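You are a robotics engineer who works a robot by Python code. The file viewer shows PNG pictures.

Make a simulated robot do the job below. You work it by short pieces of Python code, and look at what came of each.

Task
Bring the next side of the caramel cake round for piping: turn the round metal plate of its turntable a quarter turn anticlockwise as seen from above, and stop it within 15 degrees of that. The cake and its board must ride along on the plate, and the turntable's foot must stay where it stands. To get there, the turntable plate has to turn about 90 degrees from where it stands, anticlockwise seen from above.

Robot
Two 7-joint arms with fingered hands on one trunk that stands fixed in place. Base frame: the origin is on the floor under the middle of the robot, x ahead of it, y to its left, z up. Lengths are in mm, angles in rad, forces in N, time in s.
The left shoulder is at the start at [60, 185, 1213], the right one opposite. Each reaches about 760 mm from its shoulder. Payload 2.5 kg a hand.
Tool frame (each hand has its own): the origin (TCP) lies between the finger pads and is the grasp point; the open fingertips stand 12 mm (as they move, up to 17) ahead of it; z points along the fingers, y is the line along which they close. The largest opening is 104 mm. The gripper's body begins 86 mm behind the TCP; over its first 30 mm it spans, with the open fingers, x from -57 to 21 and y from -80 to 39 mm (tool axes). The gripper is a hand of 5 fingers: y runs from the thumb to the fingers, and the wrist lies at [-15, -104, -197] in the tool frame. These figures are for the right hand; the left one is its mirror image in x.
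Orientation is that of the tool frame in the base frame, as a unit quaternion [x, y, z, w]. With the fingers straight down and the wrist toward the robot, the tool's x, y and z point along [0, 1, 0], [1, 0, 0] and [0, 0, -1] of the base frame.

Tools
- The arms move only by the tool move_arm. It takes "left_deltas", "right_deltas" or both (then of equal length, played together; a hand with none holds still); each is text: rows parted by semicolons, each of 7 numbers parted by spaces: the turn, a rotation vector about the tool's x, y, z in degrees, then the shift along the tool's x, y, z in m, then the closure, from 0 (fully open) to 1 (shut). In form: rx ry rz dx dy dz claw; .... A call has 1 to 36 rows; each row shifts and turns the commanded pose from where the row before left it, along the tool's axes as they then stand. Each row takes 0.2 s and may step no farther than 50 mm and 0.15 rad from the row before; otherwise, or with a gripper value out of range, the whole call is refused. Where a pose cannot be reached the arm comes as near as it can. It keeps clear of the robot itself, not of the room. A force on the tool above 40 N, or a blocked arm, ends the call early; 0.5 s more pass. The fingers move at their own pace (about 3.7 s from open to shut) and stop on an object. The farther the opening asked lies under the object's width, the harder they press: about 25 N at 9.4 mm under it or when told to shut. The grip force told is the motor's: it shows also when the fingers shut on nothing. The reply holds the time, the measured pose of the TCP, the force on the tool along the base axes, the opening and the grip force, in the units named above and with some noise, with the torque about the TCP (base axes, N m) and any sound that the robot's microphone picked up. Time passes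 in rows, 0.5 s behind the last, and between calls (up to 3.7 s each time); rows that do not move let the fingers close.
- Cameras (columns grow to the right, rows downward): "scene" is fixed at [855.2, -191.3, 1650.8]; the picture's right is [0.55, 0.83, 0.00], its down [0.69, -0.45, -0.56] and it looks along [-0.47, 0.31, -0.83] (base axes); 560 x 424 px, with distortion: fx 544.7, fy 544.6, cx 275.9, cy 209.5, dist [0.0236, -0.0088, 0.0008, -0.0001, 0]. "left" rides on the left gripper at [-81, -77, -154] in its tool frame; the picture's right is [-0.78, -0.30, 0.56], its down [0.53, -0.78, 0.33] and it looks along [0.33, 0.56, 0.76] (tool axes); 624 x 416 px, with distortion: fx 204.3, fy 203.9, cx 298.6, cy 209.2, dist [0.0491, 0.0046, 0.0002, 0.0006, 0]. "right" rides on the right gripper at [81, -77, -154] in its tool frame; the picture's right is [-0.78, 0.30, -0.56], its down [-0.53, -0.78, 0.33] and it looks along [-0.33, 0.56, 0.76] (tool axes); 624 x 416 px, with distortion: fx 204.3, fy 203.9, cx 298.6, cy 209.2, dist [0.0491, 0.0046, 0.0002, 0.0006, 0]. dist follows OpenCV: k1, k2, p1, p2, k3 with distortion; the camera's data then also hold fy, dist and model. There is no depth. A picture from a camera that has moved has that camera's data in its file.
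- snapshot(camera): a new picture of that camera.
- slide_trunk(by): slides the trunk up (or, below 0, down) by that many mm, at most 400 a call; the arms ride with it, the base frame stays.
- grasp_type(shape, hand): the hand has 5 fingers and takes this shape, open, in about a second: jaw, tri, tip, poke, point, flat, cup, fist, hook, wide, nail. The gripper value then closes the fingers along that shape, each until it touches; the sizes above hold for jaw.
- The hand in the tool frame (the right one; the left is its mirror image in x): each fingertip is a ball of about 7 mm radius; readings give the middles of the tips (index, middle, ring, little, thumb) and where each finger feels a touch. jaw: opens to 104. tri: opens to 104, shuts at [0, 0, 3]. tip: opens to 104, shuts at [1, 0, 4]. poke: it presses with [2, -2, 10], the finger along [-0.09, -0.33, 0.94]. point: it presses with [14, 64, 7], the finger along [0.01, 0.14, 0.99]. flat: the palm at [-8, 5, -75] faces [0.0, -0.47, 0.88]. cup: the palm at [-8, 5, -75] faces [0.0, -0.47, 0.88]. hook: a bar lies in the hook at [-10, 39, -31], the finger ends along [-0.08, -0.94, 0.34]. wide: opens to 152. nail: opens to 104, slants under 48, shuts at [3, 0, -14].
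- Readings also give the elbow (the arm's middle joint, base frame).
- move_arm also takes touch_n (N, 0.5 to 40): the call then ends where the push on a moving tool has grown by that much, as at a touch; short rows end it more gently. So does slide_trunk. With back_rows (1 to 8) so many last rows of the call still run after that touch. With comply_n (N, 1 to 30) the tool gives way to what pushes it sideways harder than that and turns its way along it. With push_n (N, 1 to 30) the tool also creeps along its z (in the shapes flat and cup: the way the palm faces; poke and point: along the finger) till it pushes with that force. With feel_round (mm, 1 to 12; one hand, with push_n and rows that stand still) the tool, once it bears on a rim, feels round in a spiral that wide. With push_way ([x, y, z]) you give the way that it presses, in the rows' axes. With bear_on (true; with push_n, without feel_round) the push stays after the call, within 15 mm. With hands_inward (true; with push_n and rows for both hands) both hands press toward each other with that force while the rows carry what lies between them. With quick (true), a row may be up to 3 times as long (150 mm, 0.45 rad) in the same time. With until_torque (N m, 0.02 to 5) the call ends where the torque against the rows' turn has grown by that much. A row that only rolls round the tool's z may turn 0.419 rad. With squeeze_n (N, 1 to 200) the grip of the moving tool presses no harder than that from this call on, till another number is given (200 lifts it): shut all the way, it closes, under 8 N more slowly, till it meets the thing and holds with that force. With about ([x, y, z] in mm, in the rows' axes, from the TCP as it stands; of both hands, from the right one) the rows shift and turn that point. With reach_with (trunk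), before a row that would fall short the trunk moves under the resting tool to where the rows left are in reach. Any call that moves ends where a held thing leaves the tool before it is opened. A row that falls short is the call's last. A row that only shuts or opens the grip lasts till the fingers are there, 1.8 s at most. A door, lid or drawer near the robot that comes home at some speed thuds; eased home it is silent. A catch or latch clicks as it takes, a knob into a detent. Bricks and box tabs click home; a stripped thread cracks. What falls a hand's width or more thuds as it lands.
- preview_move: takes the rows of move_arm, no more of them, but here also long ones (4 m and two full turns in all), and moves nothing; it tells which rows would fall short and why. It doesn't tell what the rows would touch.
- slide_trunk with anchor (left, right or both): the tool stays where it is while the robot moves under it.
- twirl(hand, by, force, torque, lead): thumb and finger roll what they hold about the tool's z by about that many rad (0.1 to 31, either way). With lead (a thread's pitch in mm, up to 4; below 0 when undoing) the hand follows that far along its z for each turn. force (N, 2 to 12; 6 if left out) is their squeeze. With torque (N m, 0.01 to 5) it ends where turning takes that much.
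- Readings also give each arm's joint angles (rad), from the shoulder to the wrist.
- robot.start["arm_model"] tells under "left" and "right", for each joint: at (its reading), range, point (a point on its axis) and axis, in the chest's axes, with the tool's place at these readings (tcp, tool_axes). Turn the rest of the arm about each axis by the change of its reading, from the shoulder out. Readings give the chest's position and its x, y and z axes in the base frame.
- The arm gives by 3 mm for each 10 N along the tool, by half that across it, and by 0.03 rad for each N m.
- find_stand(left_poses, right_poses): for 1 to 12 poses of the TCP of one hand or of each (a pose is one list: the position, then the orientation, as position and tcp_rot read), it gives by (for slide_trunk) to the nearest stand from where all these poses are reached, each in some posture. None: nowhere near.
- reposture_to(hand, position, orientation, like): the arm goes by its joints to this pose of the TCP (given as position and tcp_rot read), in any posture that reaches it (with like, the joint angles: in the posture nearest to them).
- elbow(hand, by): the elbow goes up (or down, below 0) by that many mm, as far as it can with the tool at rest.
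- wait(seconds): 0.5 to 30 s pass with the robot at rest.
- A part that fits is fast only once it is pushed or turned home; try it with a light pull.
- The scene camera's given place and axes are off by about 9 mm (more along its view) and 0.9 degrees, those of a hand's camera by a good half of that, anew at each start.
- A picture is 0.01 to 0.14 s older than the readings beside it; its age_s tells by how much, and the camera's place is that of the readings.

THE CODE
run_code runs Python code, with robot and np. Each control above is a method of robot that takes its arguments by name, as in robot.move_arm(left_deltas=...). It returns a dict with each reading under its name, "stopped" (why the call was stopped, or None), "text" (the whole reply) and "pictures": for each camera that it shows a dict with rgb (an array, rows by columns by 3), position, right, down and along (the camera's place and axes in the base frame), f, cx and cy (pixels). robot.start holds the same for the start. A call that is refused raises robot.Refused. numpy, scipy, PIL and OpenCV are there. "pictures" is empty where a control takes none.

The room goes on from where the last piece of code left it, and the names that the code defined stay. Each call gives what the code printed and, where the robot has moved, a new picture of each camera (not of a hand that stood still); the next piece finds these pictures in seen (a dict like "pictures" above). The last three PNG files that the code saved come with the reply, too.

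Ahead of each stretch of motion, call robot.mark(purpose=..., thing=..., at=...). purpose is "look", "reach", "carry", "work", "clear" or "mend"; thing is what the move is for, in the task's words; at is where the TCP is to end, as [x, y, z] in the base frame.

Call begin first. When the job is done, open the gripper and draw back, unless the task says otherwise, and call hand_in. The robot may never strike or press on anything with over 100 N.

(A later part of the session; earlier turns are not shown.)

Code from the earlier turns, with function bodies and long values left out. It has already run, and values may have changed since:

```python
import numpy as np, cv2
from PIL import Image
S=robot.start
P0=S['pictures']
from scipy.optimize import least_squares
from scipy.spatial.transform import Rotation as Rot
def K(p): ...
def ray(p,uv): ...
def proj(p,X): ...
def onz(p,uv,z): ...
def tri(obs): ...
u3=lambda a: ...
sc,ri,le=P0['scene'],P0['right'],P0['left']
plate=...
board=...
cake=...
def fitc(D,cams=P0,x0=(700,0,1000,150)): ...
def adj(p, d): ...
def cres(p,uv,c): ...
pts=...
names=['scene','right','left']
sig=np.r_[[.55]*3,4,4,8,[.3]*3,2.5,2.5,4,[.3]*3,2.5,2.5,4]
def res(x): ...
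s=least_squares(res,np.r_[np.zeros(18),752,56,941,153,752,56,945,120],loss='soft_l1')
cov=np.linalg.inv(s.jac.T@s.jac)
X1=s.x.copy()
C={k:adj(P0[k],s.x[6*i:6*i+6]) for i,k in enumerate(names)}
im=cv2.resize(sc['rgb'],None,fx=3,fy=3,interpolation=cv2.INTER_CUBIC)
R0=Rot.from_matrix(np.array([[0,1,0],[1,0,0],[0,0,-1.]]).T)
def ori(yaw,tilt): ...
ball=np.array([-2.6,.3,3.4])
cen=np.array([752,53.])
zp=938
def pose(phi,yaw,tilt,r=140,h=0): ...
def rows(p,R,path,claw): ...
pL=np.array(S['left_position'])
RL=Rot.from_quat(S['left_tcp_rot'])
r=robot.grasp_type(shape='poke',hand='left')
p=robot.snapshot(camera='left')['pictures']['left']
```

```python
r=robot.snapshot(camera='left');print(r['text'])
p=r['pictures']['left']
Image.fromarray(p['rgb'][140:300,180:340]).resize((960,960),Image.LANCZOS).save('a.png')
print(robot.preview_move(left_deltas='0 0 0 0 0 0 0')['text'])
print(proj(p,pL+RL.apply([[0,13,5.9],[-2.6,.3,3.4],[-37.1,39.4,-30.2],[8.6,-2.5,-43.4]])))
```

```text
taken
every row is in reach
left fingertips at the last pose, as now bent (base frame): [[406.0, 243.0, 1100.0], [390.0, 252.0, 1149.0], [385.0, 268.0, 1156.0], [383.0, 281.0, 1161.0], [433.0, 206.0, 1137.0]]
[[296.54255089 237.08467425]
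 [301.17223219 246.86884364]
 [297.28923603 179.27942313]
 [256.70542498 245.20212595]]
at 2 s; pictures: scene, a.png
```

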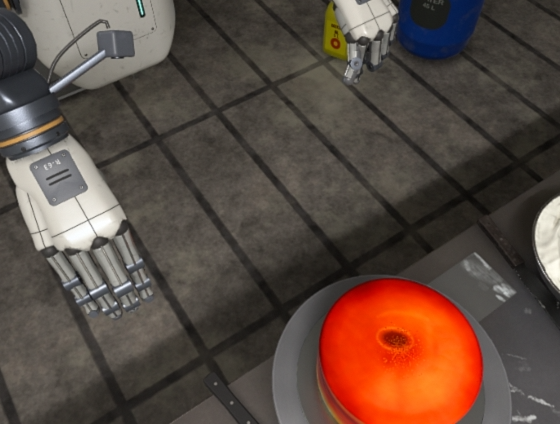

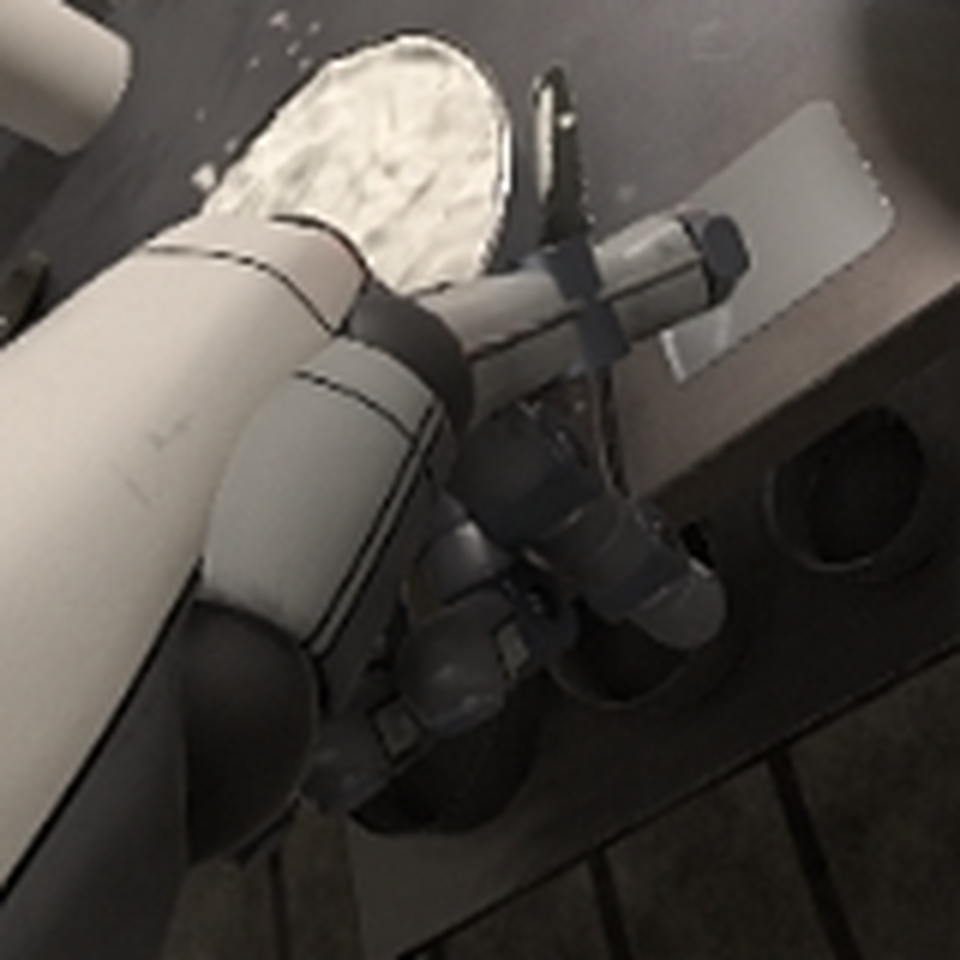

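```python
ball=np.array([0,12.7,6.5])
A0,Y0,Y1,TILT=125,-38,20,40
q,Q=pose(A0,Y0,TILT,r=140,h=22)
N=14;path=[]
c1=q+np.array([-50,25,70.])
rv=(RL.inv()*Q).as_rotvec()
for i in range(1,N+1):
    u=i/N;s_=u*u*(3-2*u);w=0.55*s_+0.45*u*u
    path.append(((1-w)**2*pL+2*w*(1-w)*c1+w*w*q,RL*Rot.from_rotvec(rv*s_)))
print(np.linalg.norm(np.diff([pL]+[a for a,b in path],axis=0),axis=1).round())
txt=rows(pL,RL,path,0)
pv=robot.preview_move(left_deltas=txt)['text'];print(pv)
if pv.startswith('every row'):
    robot.mark(purpose='reach',thing='turntable plate',at=q.round().tolist())
    r=robot.move_arm(left_deltas=txt);print(r['text']);cmd=(q,Q);rH=r
    P1={k:robot.snapshot(camera=k)['pictures'][k] for k in names}
    for k,p in P1.items(): Image.fromarray(p['rgb']).resize((p['rgb'].shape[1]*3,p['rgb'].shape[0]*3),Image.LANCZOS).save(f'{k}1.png')
```

```text
[ 5. 13. 20. 26. 29. 31. 32. 31. 29. 26. 23. 20. 16. 13.]
every row is in reach
left fingertips at the last pose, as now bent (base frame): [[671.0, 167.0, 967.0], [642.0, 201.0, 994.0], [645.0, 219.0, 996.0], [649.0, 232.0, 999.0], [646.0, 140.0, 1012.0]]
time: 4.8
left_position: [660.0, 174.8, 964.7]
left_tcp_rot: [0.845, 0.411, 0.149, 0.308]
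left_force: [1.2, 0.9, -1.4]
left_ft_torque: [-0.01, 0.0, 0.0]
left_grip_width: 0.1
left_grasp_force: 0.1
left_shape: poke
left_fingertips: [[-1.6, 0.5, 2.5], [9.2, -4.6, -46.7], [24.7, -6.1, -54.8], [37.0, -8.1, -62.4], [-6.0, -2.6, -41.3]]
left_joint angles: [0.764, 0.408, -0.243, 0.913, 1.632, -0.787, -1.229]
left_elbow: [248.0, 287.4, 1044.8]
right_position: [524.3, -174.5, 1160.8]
right_tcp_rot: [0.707, 0.707, 0.001, 0.0]
right_force: [0.1, 0.4, -0.7]
right_ft_torque: [0.01, 0.02, 0.01]
right_grip_width: 103.9
right_grasp_force: 0.0
right_shape: jaw
right_fingertips: [[5.6, 58.4, 3.1], [-11.0, 58.5, 3.7], [-28.1, 59.0, 0.1], [-43.2, 57.3, -19.8], [-0.1, -58.0, 2.5]]
right_joint angles: [1.517, 0.712, -0.941, 1.649, -2.075, 1.719, -2.409]
right_elbow: [274.1, -348.7, 1213.0]
left joints allow a turn about the tool's z of: [0.349, -0.349]
trunk travel left (down, up): [-608.0, 332.0]
chest position: [0.1, -0.7, 1214.1]
chest axes: [[1.0, 0.0, -0.0002], [0.0, 1.0, 0.0001], [0.0002, -0.0001, 1.0]]
at 5 s; pictures: scene, left, scene1.png, right1.png, left1.png
```

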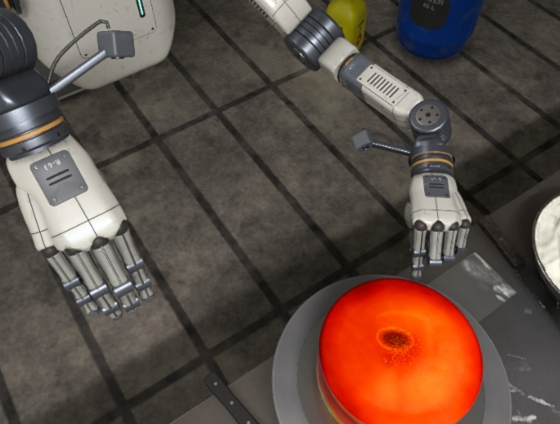

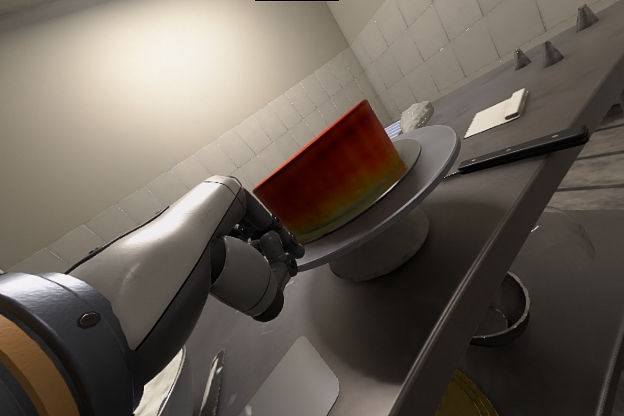

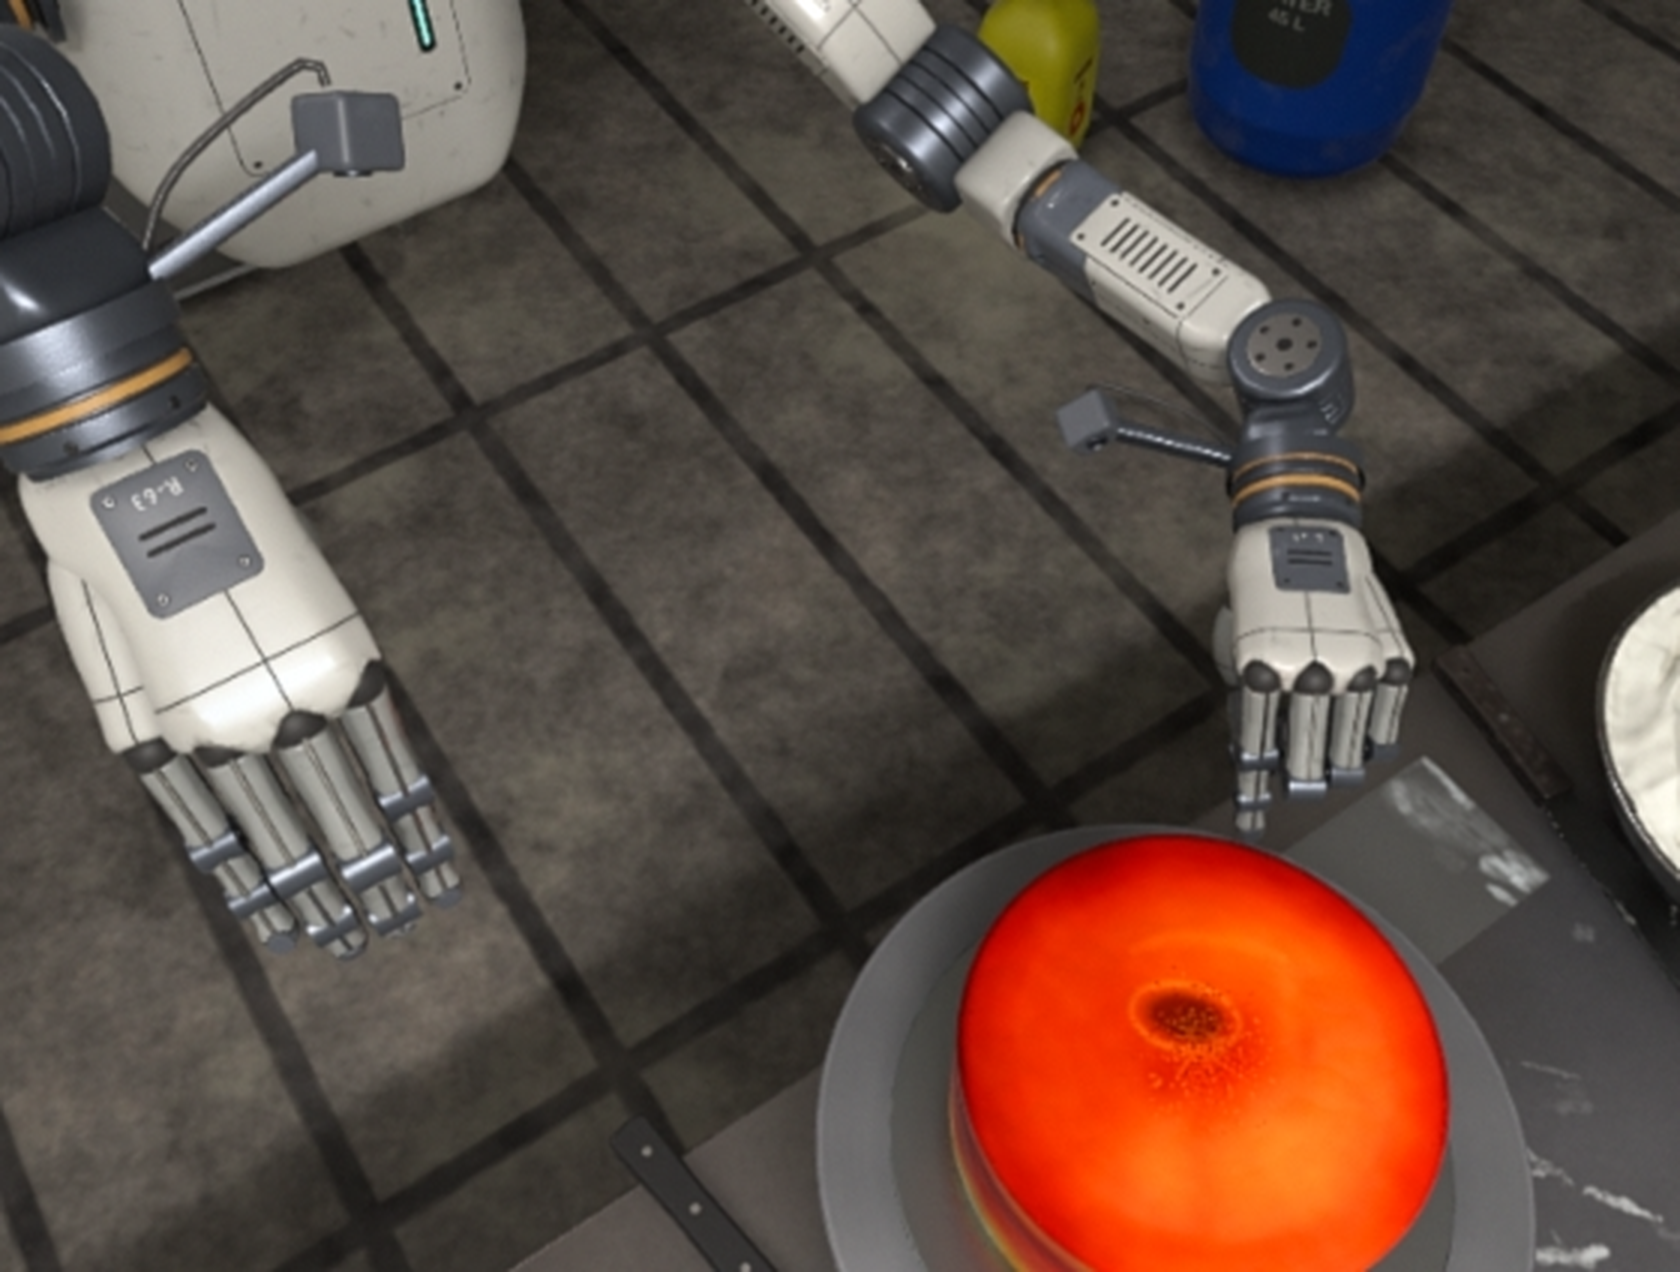

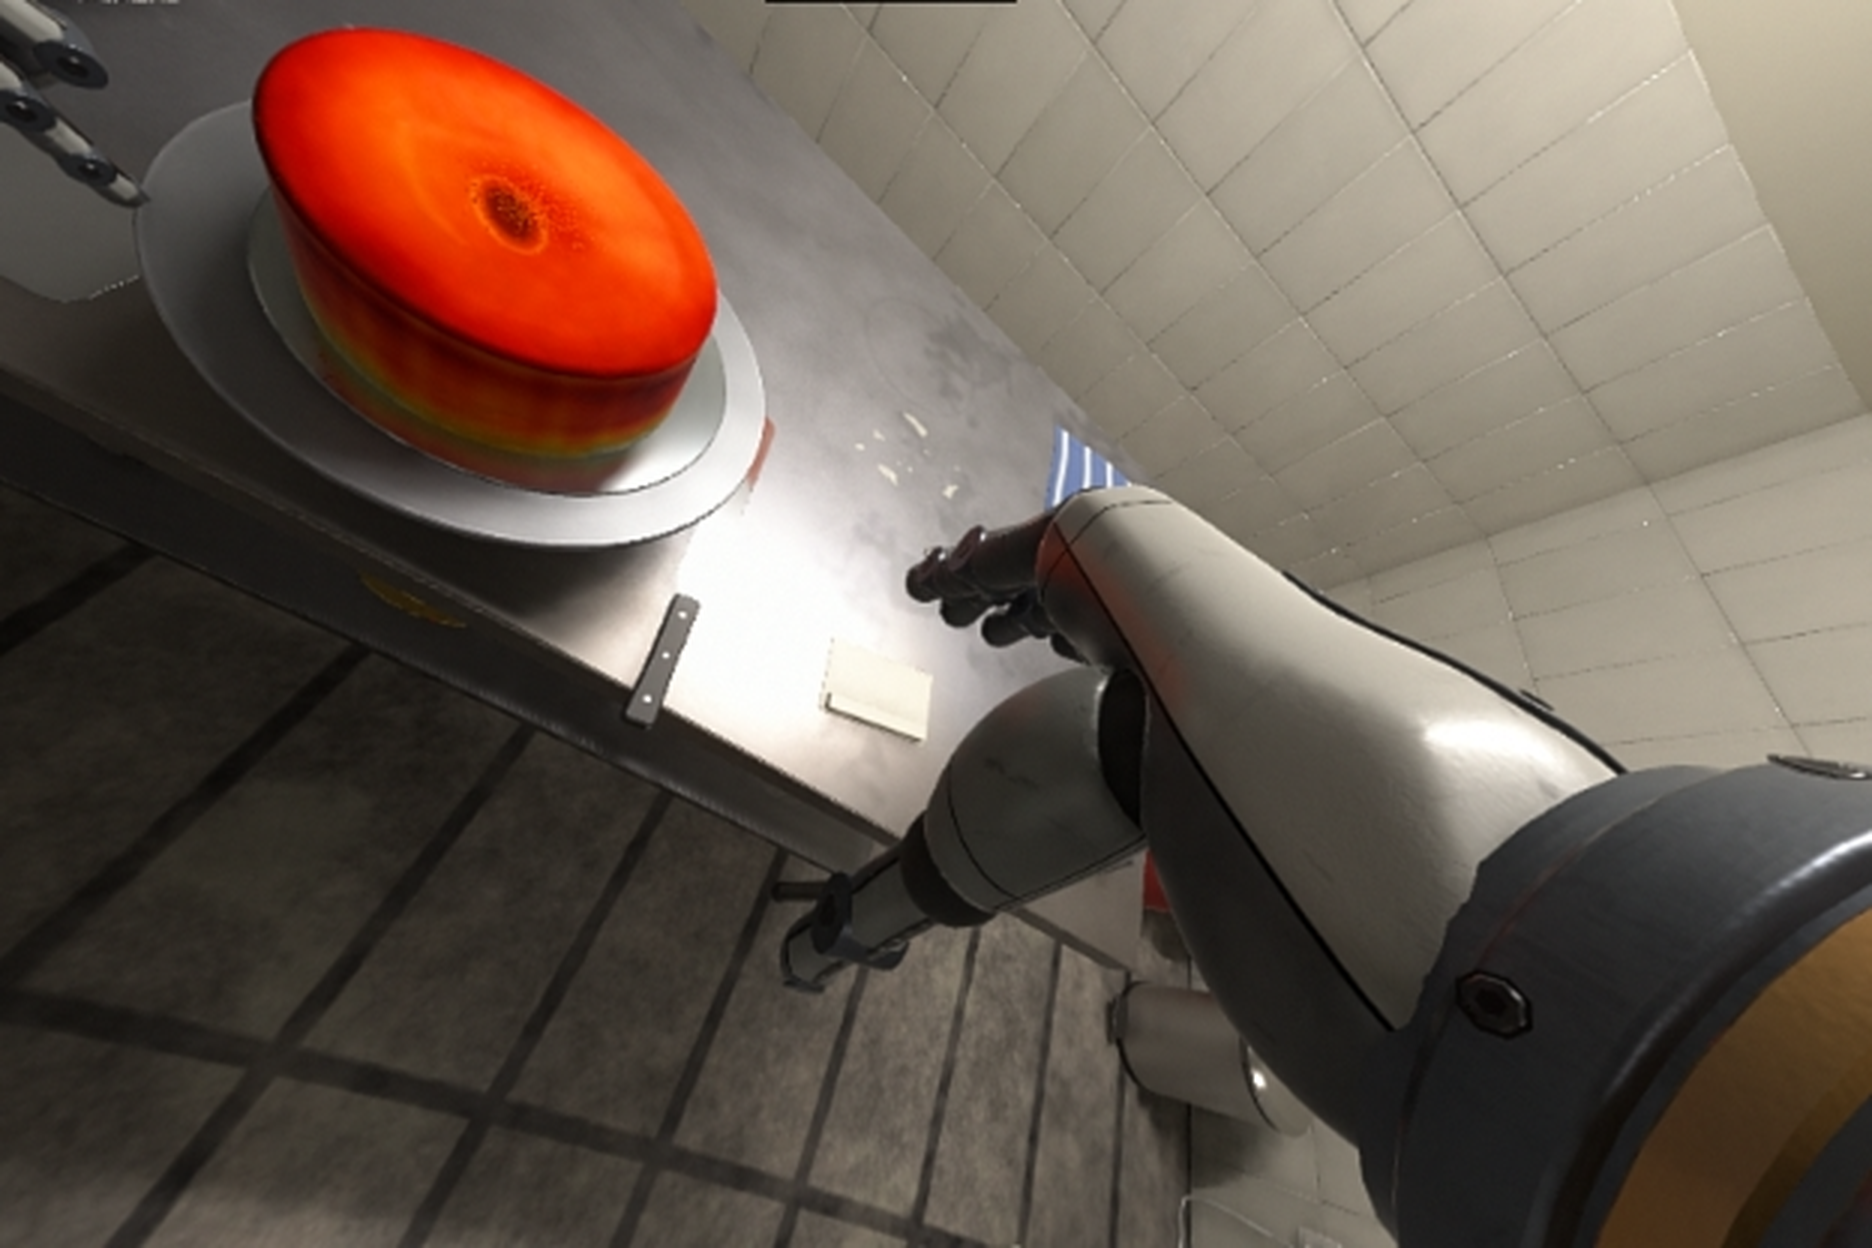

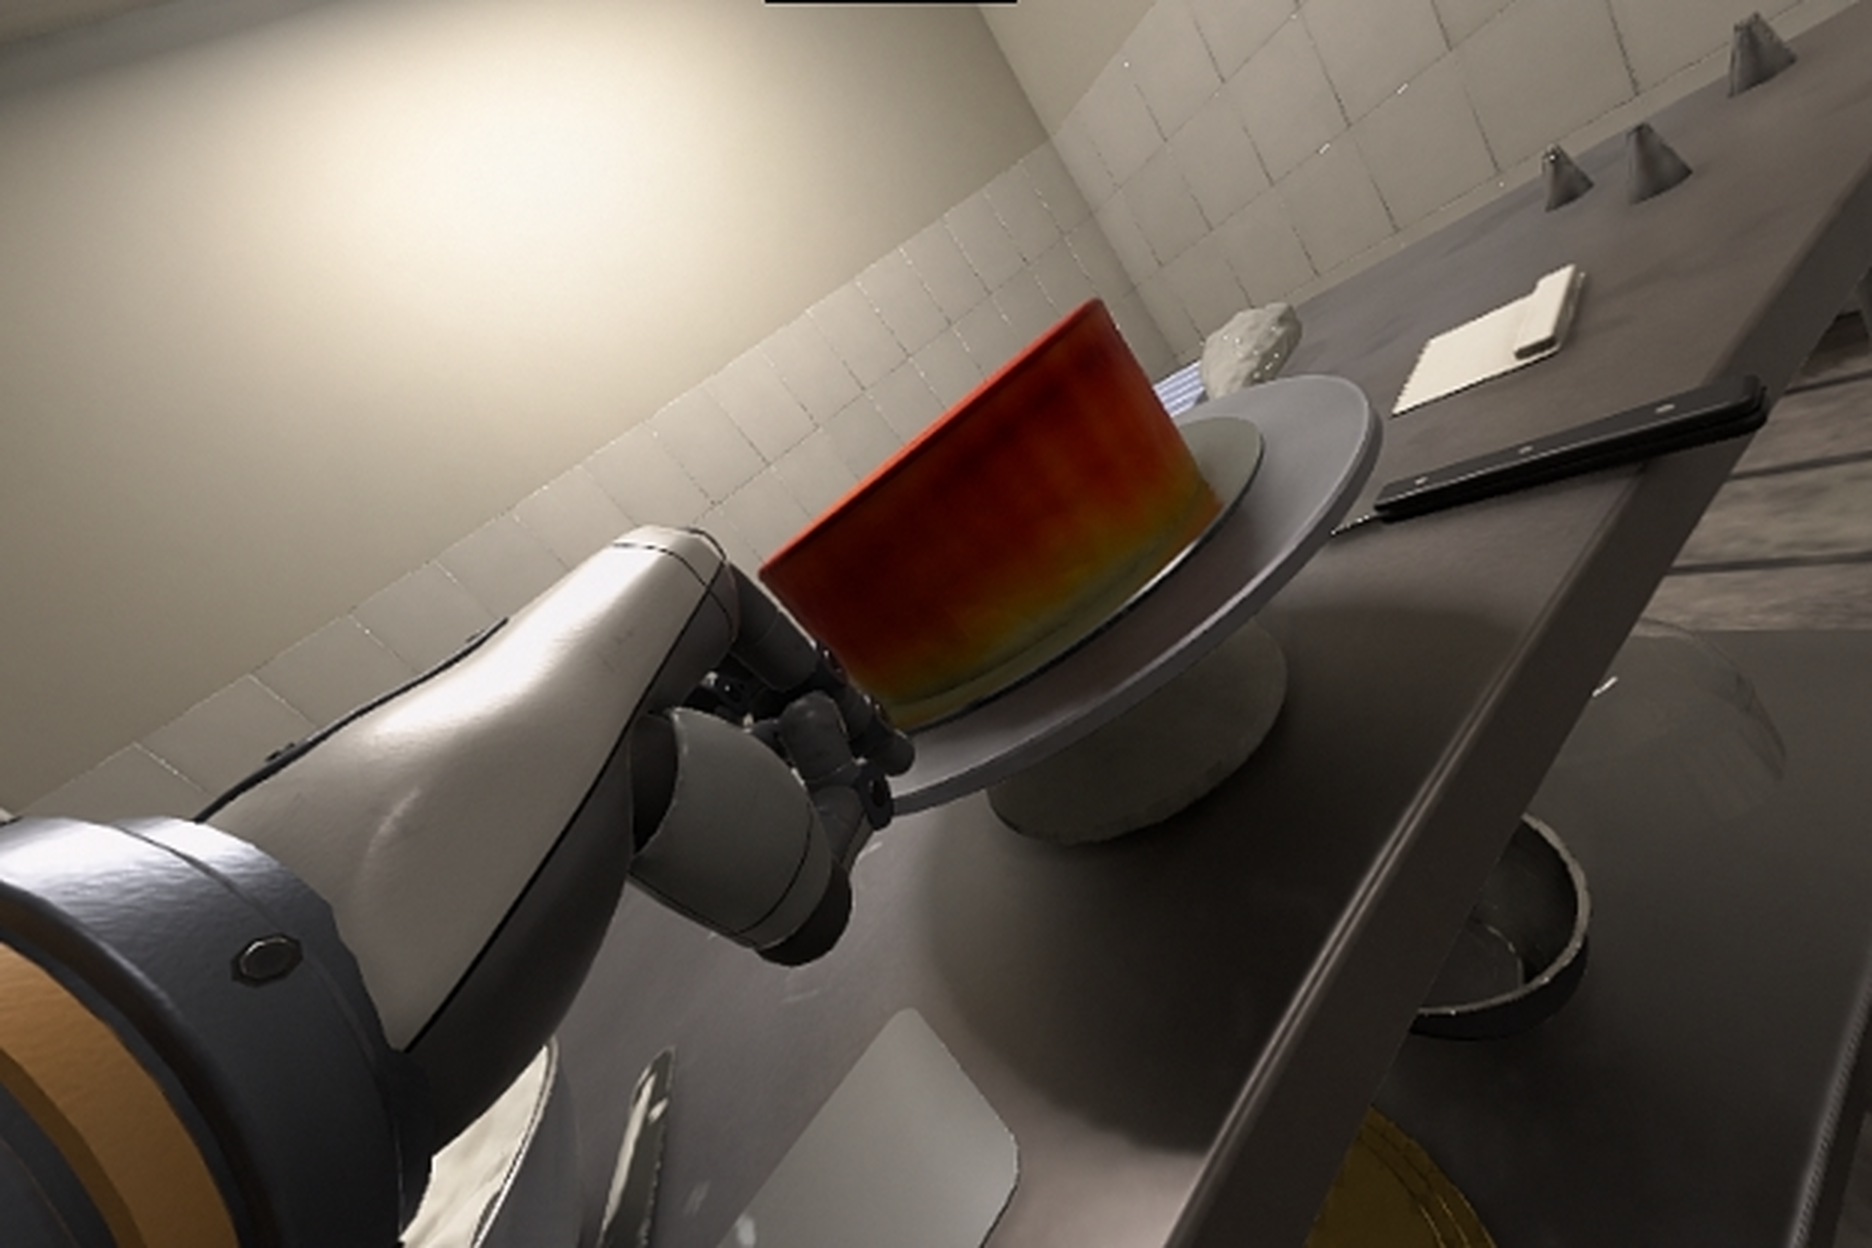

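```python
ball=np.array(rH['left_fingertips'][0])
tipH=np.array(rH['left_position'])+Rot.from_quat(rH['left_tcp_rot']).apply(ball);print(tipH)
plate1=[(1190,410),(1250,387),(1320,375),(1360,390),(1370,425),(1345,485),(1290,550),(1215,617),(1130,677),(1040,731),(960,772),(905,795)]
board1=[(1200,421),(1240,418),(1262,440),(1245,490),(1195,545),(1130,605),(1050,660),(980,700),(920,727)]
tipobs={'scene':(1251,818),'right':(127,191),'left':(893,752)}
def res(x):
    C={k:adj(P0[k],x[6*i:6*i+6]) for i,k in enumerate(names)}
    L1=adj(P1['left'],x[12:18])
    r=[x[:18]/sig]
    for k in names:
        r.append(cres(C[k],u3(plate[k]),x[18:22])/.7);r.append(cres(C[k],u3(board[k]),x[22:26])/.7)
    r.append(cres(L1,u3(plate1),x[18:22])/.7);r.append(cres(L1,u3(board1),x[22:26])/.7)
    for o,e in zip(pts,[None,(1664,408),(1526,450),(1421,481)]):
        obs=[(C[k],u3(v)) for k,v in o.items()]+([(L1,u3(e))] if e else []);X=tri(obs)[0]
        for p,uv in obs:r.append((proj(p,X)[0]-uv)/.5)
    for p,k in((C['scene'],'scene'),(C['right'],'right'),(L1,'left')): r.append((proj(p,tipH)[0]-u3(tipobs[k]))/.8)
    return np.concatenate(r)
s=least_squares(res,X1,loss='soft_l1');X2=s.x.copy()
np.set_printoptions(suppress=True,linewidth=150)
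print(s.x.round(2),np.sqrt(np.diag(np.linalg.inv(s.jac.T@s.jac)))[18:].round(1),np.sqrt((s.fun[18:]**2).mean()),s.fun[-6:].round(1))
def overlay(p,k,name,extra=[],box=None,sc_=4):
    c=adj(p,X2[6*names.index(k):][:6]);im=cv2.resize(p['rgb'],None,fx=sc_,fy=sc_,interpolation=cv2.INTER_CUBIC)
    th=np.linspace(0,2*np.pi,90)
    for x in (X2[18:22],X2[22:26]):
        for q_ in proj(c,np.stack([x[0]+x[3]*np.cos(th),x[1]+x[3]*np.sin(th),x[2]+0*th],1)): cv2.circle(im,tuple(((q_+.5)*sc_-.5).round().astype(int).tolist()),2,(0,255,0),-1)
    for e in extra: cv2.circle(im,tuple(((proj(c,e)[0]+.5)*sc_-.5).round().astype(int).tolist()),3,(0,255,255),-1)
    if box: im=im[box[1]*sc_:box[3]*sc_,box[0]*sc_:box[2]*sc_]
    Image.fromarray(im).save(name)
overlay(P1['left'],'left','a.png',[tipH],(220,80,500,330));overlay(P1['right'],'right','b.png',[tipH],(0,0,280,210));overlay(P1['scene'],'scene','c.png',[tipH],(250,220,540,424))
```

```text
[660.57543447 172.31050348 963.1089996 ]
[  0.1   -0.07   0.38   0.6   -3.22   3.85  -0.08   0.07  -0.32   1.22   1.42   3.38  -0.     0.13  -0.19   3.68  -4.81  -5.36 749.09  50.75 947.15
 151.48 748.62  49.74 950.5  118.76] [1.1 0.8 0.9 0.7 1.1 0.8 0.9 0.6] 0.9746048857680761 [-0.7  3.6 -0.5 -0.6  0.7 -0.3]
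at 5 s; pictures: a.png, b.png, c.png
```

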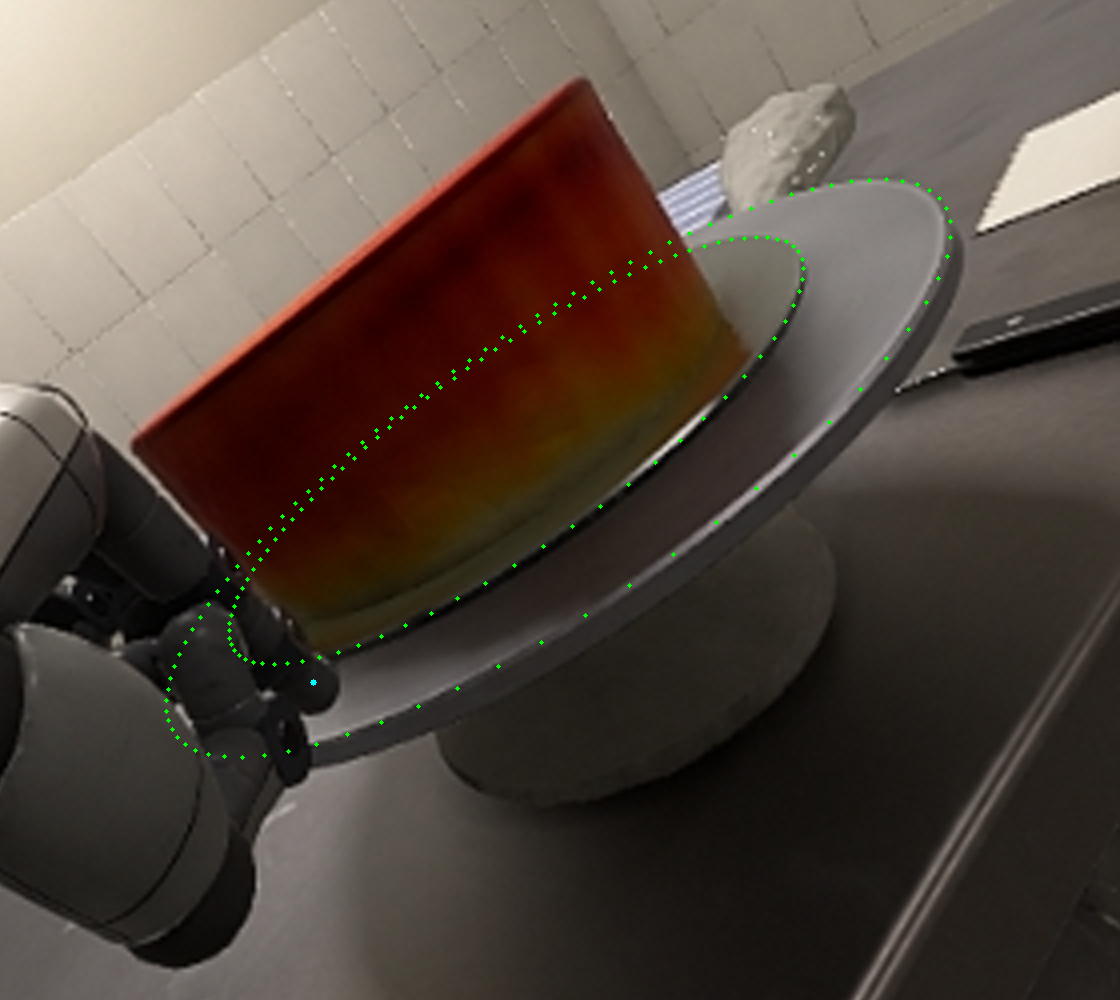

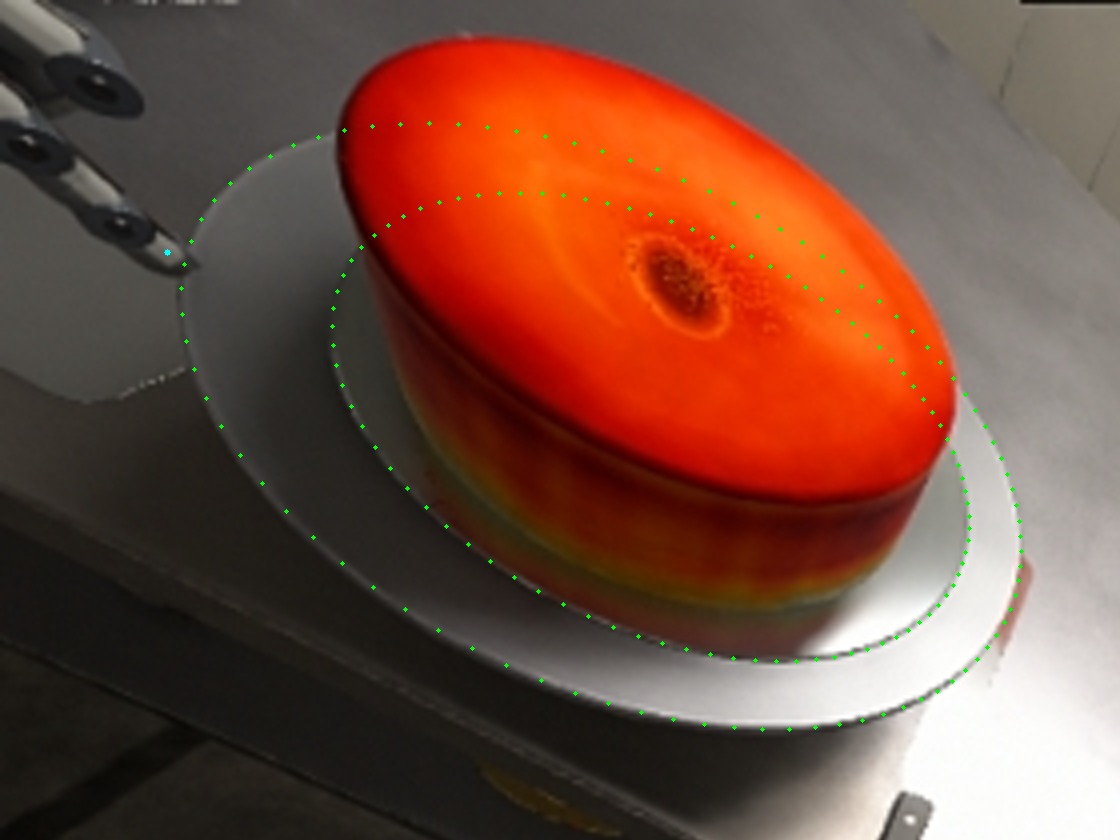

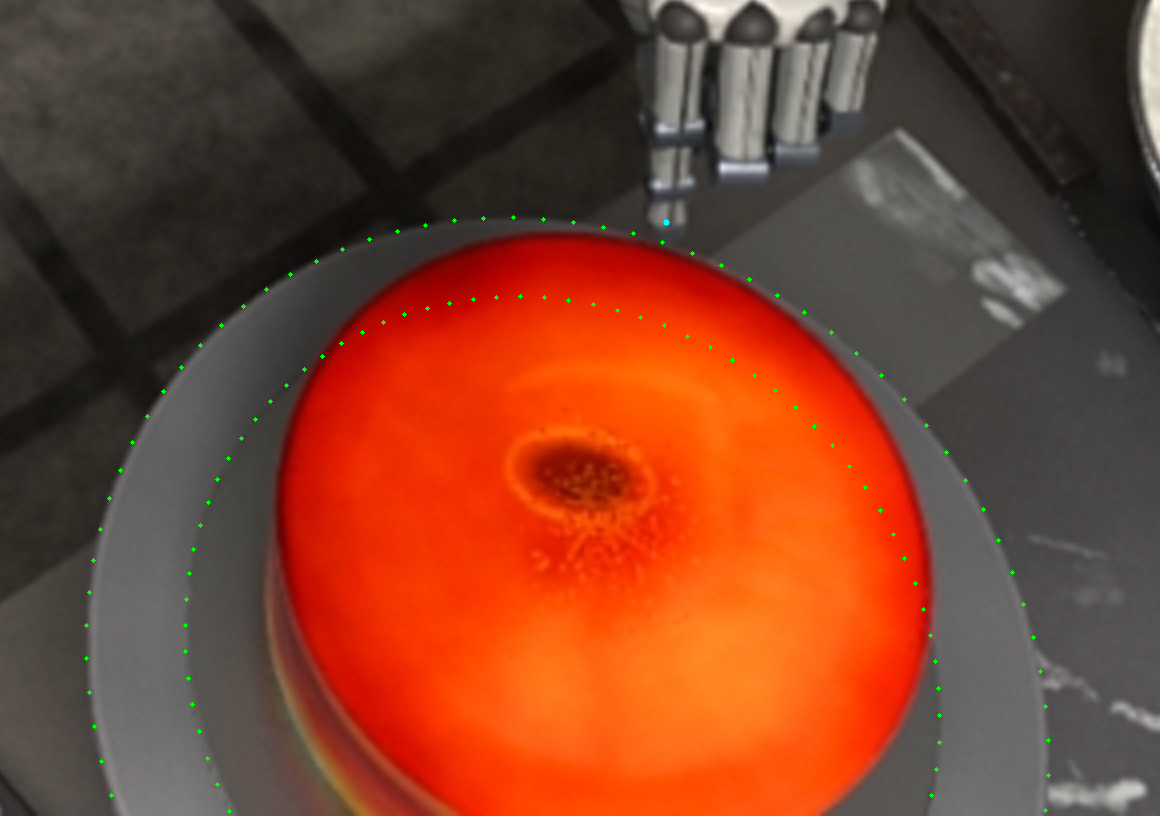

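```python
cam=lambda p,k:adj(p,X2[6*names.index(k):][:6])
C={k:cam(P0[k],k) for k in names};C1={k:cam(P1[k],k) for k in names}
cen=X2[18:20].copy();zp=X2[20]
ck=fitc(cake,C,(745,60,1025,95))[0];print('cake',ck)
print('cake outline radii',[(round(np.degrees(np.arctan2(*(X[:2]-cen)[::-1]))),round(np.linalg.norm(X[:2]-cen))) for X in onz(C['scene'],u3(cake['scene']),ck[2])])
RH=Rot.from_quat(rH['left_tcp_rot']);kn=[]
for a,b in (((1307,783),(73,65)),((1258,757),(22,110))):
    X,e=tri([(C1['scene'],u3(a)),(C1['right'],u3(b))]);t=RH.inv().apply(X-rH['left_position']);kn.append(t);print(X.round(),e,t.round())
for tilt in (40,45):
  for ph,yw in((125,-38),(170,-9),(215,20)):
    p_,R_=pose(ph,yw,tilt,r=138);print(tilt,ph,[np.linalg.norm((p_+R_.apply(t))[:2]-cen).round() for t in kn])
path=[pose(A0+90*u,Y0+(Y1-Y0)*u,40,r=138) for u in np.linspace(0,1,13)]
print(robot.preview_move(left_deltas=rows(*cmd,path,0))['text'])
```

```text
cake [ 741.2   56.6 1027.9   93.6]
cake outline radii [(-129, 95), (-152, 98), (-179, 100), (159, 102), (140, 103), (118, 101), (93, 100), (72, 96), (50, 93), (27, 90), (8, 87), (-81, 86), (-104, 89)]
[ 671.  184. 1004.] [array([-1.1,  1.6]), array([-3.9, -3. ])] [ 14.  27. -28.]
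[646. 180. 996.] [array([-0.7,  1.1]), array([-2.9, -2. ])] [ -4.   9. -33.]
40 125 [np.float64(143.0), np.float64(153.0)]
40 170 [np.float64(138.0), np.float64(155.0)]
40 215 [np.float64(134.0), np.float64(155.0)]
45 125 [np.float64(146.0), np.float64(156.0)]
45 170 [np.float64(142.0), np.float64(157.0)]
45 215 [np.float64(138.0), np.float64(157.0)]
every row is in reach
left fingertips at the last pose, as now bent (base frame): [[636.0, -29.0, 953.0], [599.0, -31.0, 988.0], [586.0, -18.0, 992.0], [577.0, -9.0, 997.0], [608.0, -43.0, 984.0]]
at 5 s; pictures: scene
```

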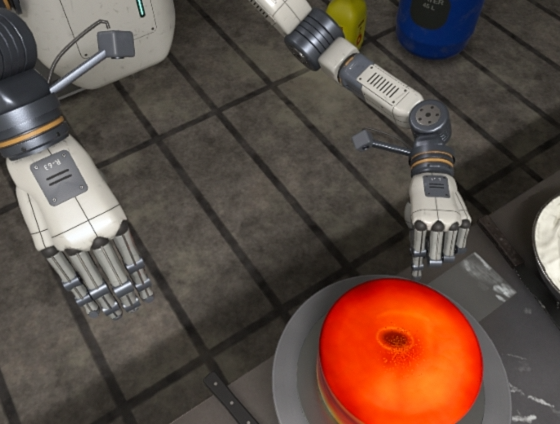

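```python
A0=126
path=[pose(A0,Y0,40,r=r_,h=h_) for r_,h_ in ((145,8.5),(140.5,7),(138,4.5),(137.5,2),(137.5,0),(137.5,-1.5),(137.5,-3),(137.5,-4.5),(137.5,-6),(137.5,-7.5))]
robot.mark(purpose='reach',thing='turntable plate',at=path[4][0].round().tolist())
r=robot.move_arm(left_deltas=rows(*cmd,path,0),touch_n=2.5);print(r['text']);rT=r
def tip(r):
    t=np.array(r['left_position'])+Rot.from_quat(r['left_tcp_rot']).apply(r['left_fingertips'][0]);d=t[:2]-cen
    return t.round(1),round(np.linalg.norm(d),1),round(np.degrees(np.arctan2(d[1],d[0]))%360,1)
print(tip(r))
P2={k:robot.snapshot(camera=k)['pictures'][k] for k in names}
overlay(P2['left'],'left','a.png',[tip(r)[0]],(220,80,500,330));overlay(P2['right'],'right','b.png',[tip(r)[0]],(0,0,280,210))
```

```text
time: 7.3
left_position: [666.4, 164.2, 952.2]
left_tcp_rot: [0.844, 0.413, 0.15, 0.307]
left_force: [0.8, 0.5, 1.6]
left_ft_torque: [0.02, -0.01, -0.04]
left_grip_width: 0.1
left_grasp_force: 0.1
left_shape: poke
left_fingertips: [[-2.4, 0.1, 2.9], [9.2, -4.6, -46.7], [24.7, -6.1, -54.8], [37.0, -8.1, -62.4], [-6.0, -2.6, -41.3]]
left_touch: [[-2.0, -1.5, 8.4], -, -, -, -]
left_joint angles: [0.787, 0.363, -0.239, 0.84, 1.634, -0.771, -1.286]
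left_elbow: [256.2, 276.6, 1048.6]
right_position: [523.9, -174.5, 1161.0]
right_tcp_rot: [0.707, 0.707, 0.001, 0.0]
right_force: [-0.1, -0.2, -0.4]
right_ft_torque: [0.01, 0.04, -0.02]
right_grip_width: 103.9
right_grasp_force: 0.1
right_shape: jaw
right_fingertips: [[5.6, 58.4, 3.1], [-11.0, 58.5, 3.7], [-28.1, 59.0, 0.1], [-43.2, 57.3, -19.8], [-0.1, -58.0, 2.5]]
right_joint angles: [1.517, 0.712, -0.941, 1.649, -2.075, 1.719, -2.409]
right_elbow: [274.1, -348.7, 1213.0]
left joints allow a turn about the tool's z of: [0.349, -0.349]
trunk travel left (down, up): [-608.0, 332.0]
chest position: [-0.3, -0.6, 1214.1]
chest axes: [[1.0, 0.0, 0.0003], [0.0, 1.0, 0.0], [-0.0003, 0.0, 1.0]]
stopped in row 10 (left hand): the force on the tool changed by as much as was asked; the commanded pose now lies on the row's line, as far along as the tool got
(array([666.5, 161.1, 950. ]), np.float64(137.9), np.float64(126.8))
at 7 s; pictures: scene, left, a.png, b.png
```

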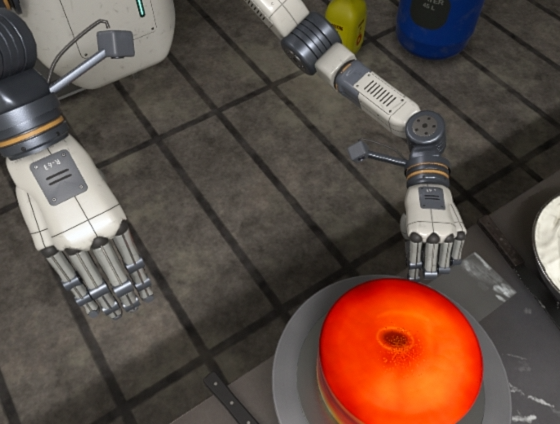

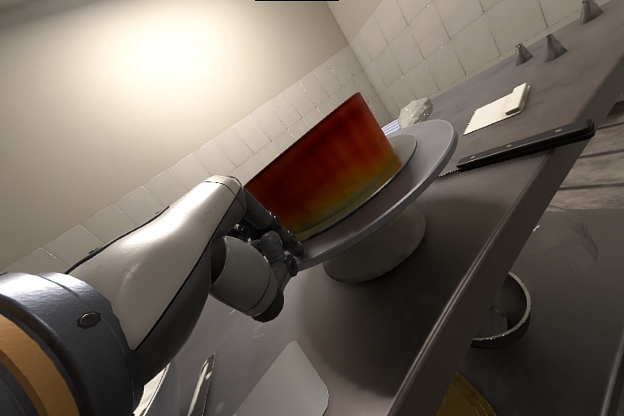

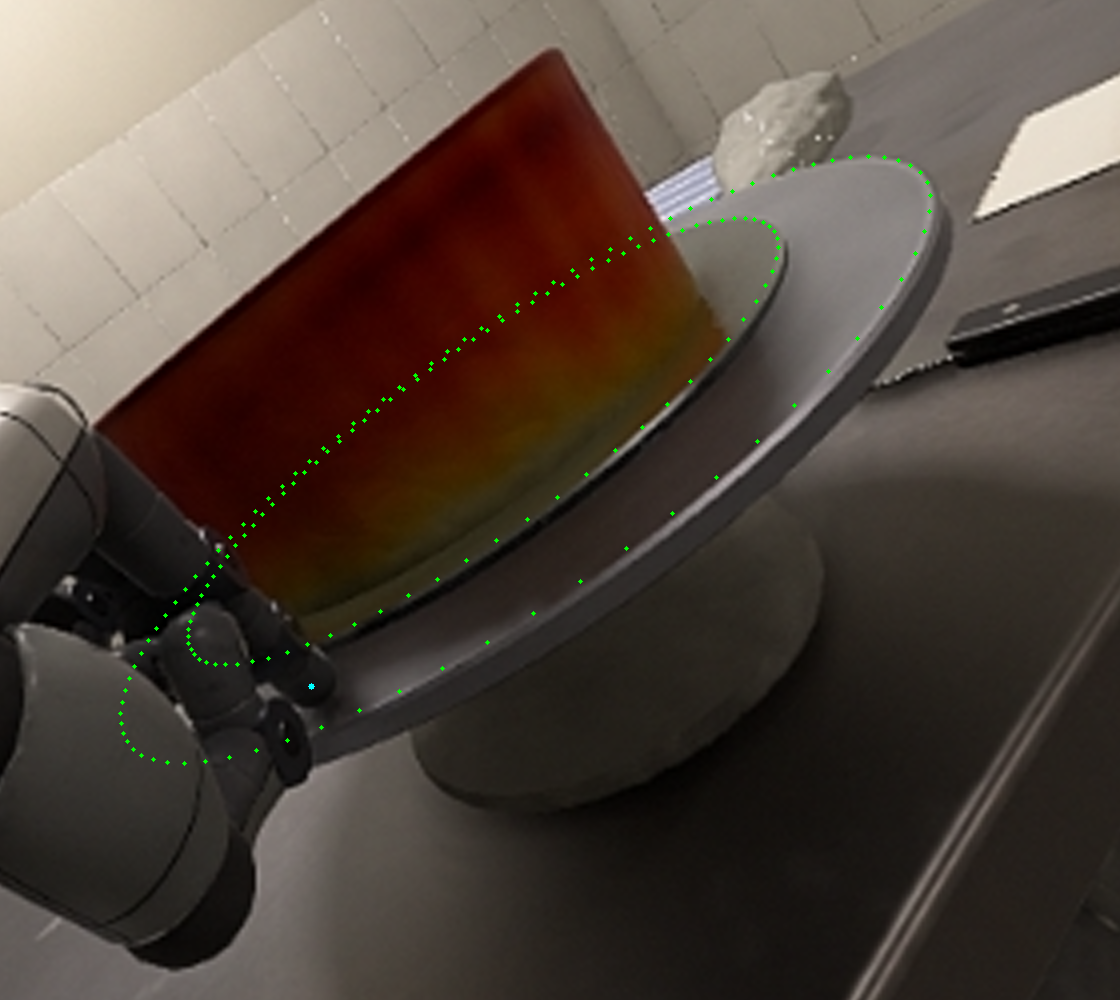

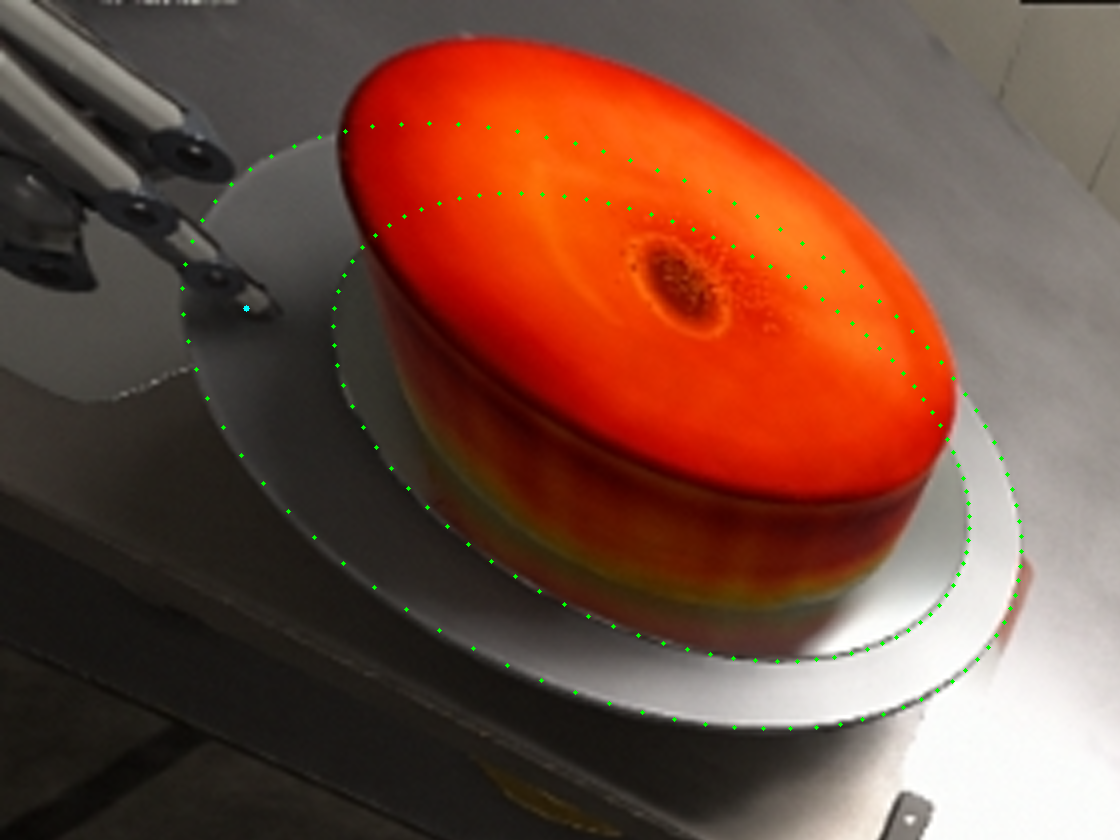

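```python
def top(p,k,z=1031,n=400,s=.6):
    c=cam(p,k);g=(np.arange(n)-(n-1)/2)*s
    X,Y=np.meshgrid(cen[0]+g,cen[1]-g)
    uv=proj(c,np.stack([X.ravel(),Y.ravel(),z+0*X.ravel()],1)).reshape(n,n,2).astype(np.float32)
    return cv2.remap(p['rgb'],uv[...,0],uv[...,1],cv2.INTER_CUBIC)
def angle(p,k):
    def f(im):
        g=im[...,0].astype(np.float32)*.5+im[...,1];return cv2.GaussianBlur(g,(0,0),1.5)-cv2.GaussianBlur(g,(0,0),12)
    a,b=f(top(P0[k],k)),f(top(p,k));m=np.zeros((220,220),np.float32);cv2.circle(m,(110,110),105,1,-1);best=[]
    for t in np.arange(-180,180,1.):
        w=cv2.warpAffine(a,cv2.getRotationMatrix2D((199.5,199.5),t,1),(400,400))[90:310,90:310]
        c=cv2.matchTemplate(b[65:335,65:335],w,cv2.TM_CCORR_NORMED,mask=m);_,v,_,l=cv2.minMaxLoc(c);best.append((round(v,3),t,((np.array(l)-25)*.6).tolist()))
    return max(best)
def arc(u0,u1,w):
    us=u0+(u1-u0)*np.cumsum(w)/np.sum(w)
    f=lambda u:pose(A0+90*u,Y0+(Y1-Y0)*u,40,r=137.5,h=-4.5)
    return rows(*f(u0),[f(u) for u in us],0),f(u1)[0]
down=ori(0,40).inv().apply([0,0,-1]).round(4).tolist()
txt,e=arc(0,1/3,[0,.1,.3,.6,.9,1,1,1,1,.9,.6,.3])
robot.mark(purpose='work',thing='turntable plate',at=e.round().tolist())
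r=robot.move_arm(left_deltas=txt,push_n=4,push_way=down);print(r['text']);print(tip(r))
P3={k:robot.snapshot(camera=k)['pictures'][k] for k in names}
for k in('scene','right'):print(k,angle(P3[k],k))
overlay(P3['left'],'left','a.png',[tip(r)[0]],(220,80,500,330));overlay(P3['right'],'right','b.png',[tip(r)[0]],(0,0,280,210))
Image.fromarray(np.hstack([top(P0['scene'],'scene'),top(P3['scene'],'scene')])).save('c.png')
```

```text
time: 10.2
left_position: [620.8, 109.3, 951.3]
left_tcp_rot: [0.763, 0.548, 0.202, 0.279]
left_force: [1.5, -1.1, 4.5]
left_ft_torque: [-0.02, -0.01, -0.01]
left_grip_width: 0.1
left_grasp_force: 0.1
left_shape: poke
left_fingertips: [[-2.4, 0.1, 2.9], [9.2, -4.6, -46.7], [24.7, -6.1, -54.8], [37.0, -8.1, -62.4], [-6.0, -2.6, -41.3]]
left_touch: [[-2.0, -2.2, 6.8], -, -, -, -]
left_joint angles: [0.394, 0.188, -0.192, 1.522, 0.522, -0.545, -0.258]
left_elbow: [179.3, 233.1, 977.3]
right_position: [523.8, -174.7, 1161.1]
right_tcp_rot: [0.707, 0.707, 0.001, 0.0]
right_force: [0.2, 0.5, 0.2]
right_ft_torque: [0.0, -0.02, -0.02]
right_grip_width: 103.9
right_grasp_force: 0.1
right_shape: jaw
right_fingertips: [[5.6, 58.4, 3.1], [-11.0, 58.5, 3.7], [-28.1, 59.0, 0.1], [-43.2, 57.3, -19.8], [-0.1, -58.0, 2.5]]
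right_joint angles: [1.517, 0.712, -0.941, 1.649, -2.075, 1.719, -2.409]
right_elbow: [274.1, -348.7, 1213.0]
left joints allow a turn about the tool's z of: [3.142, -0.349]
trunk travel left (down, up): [-608.0, 332.0]
chest position: [-0.4, -0.8, 1214.1]
chest axes: [[1.0, 0.0, 0.0004], [0.0, 1.0, 0.0003], [-0.0004, -0.0003, 1.0]]
(array([621.9, 106.4, 949.1]), np.float64(138.8), np.float64(156.4))
scene (0.979, np.float64(29.0), [0.0, 0.0])
right (0.978, np.float64(29.0), [0.6, 0.0])
at 10 s; pictures: scene, left, a.png, b.png, c.png
```

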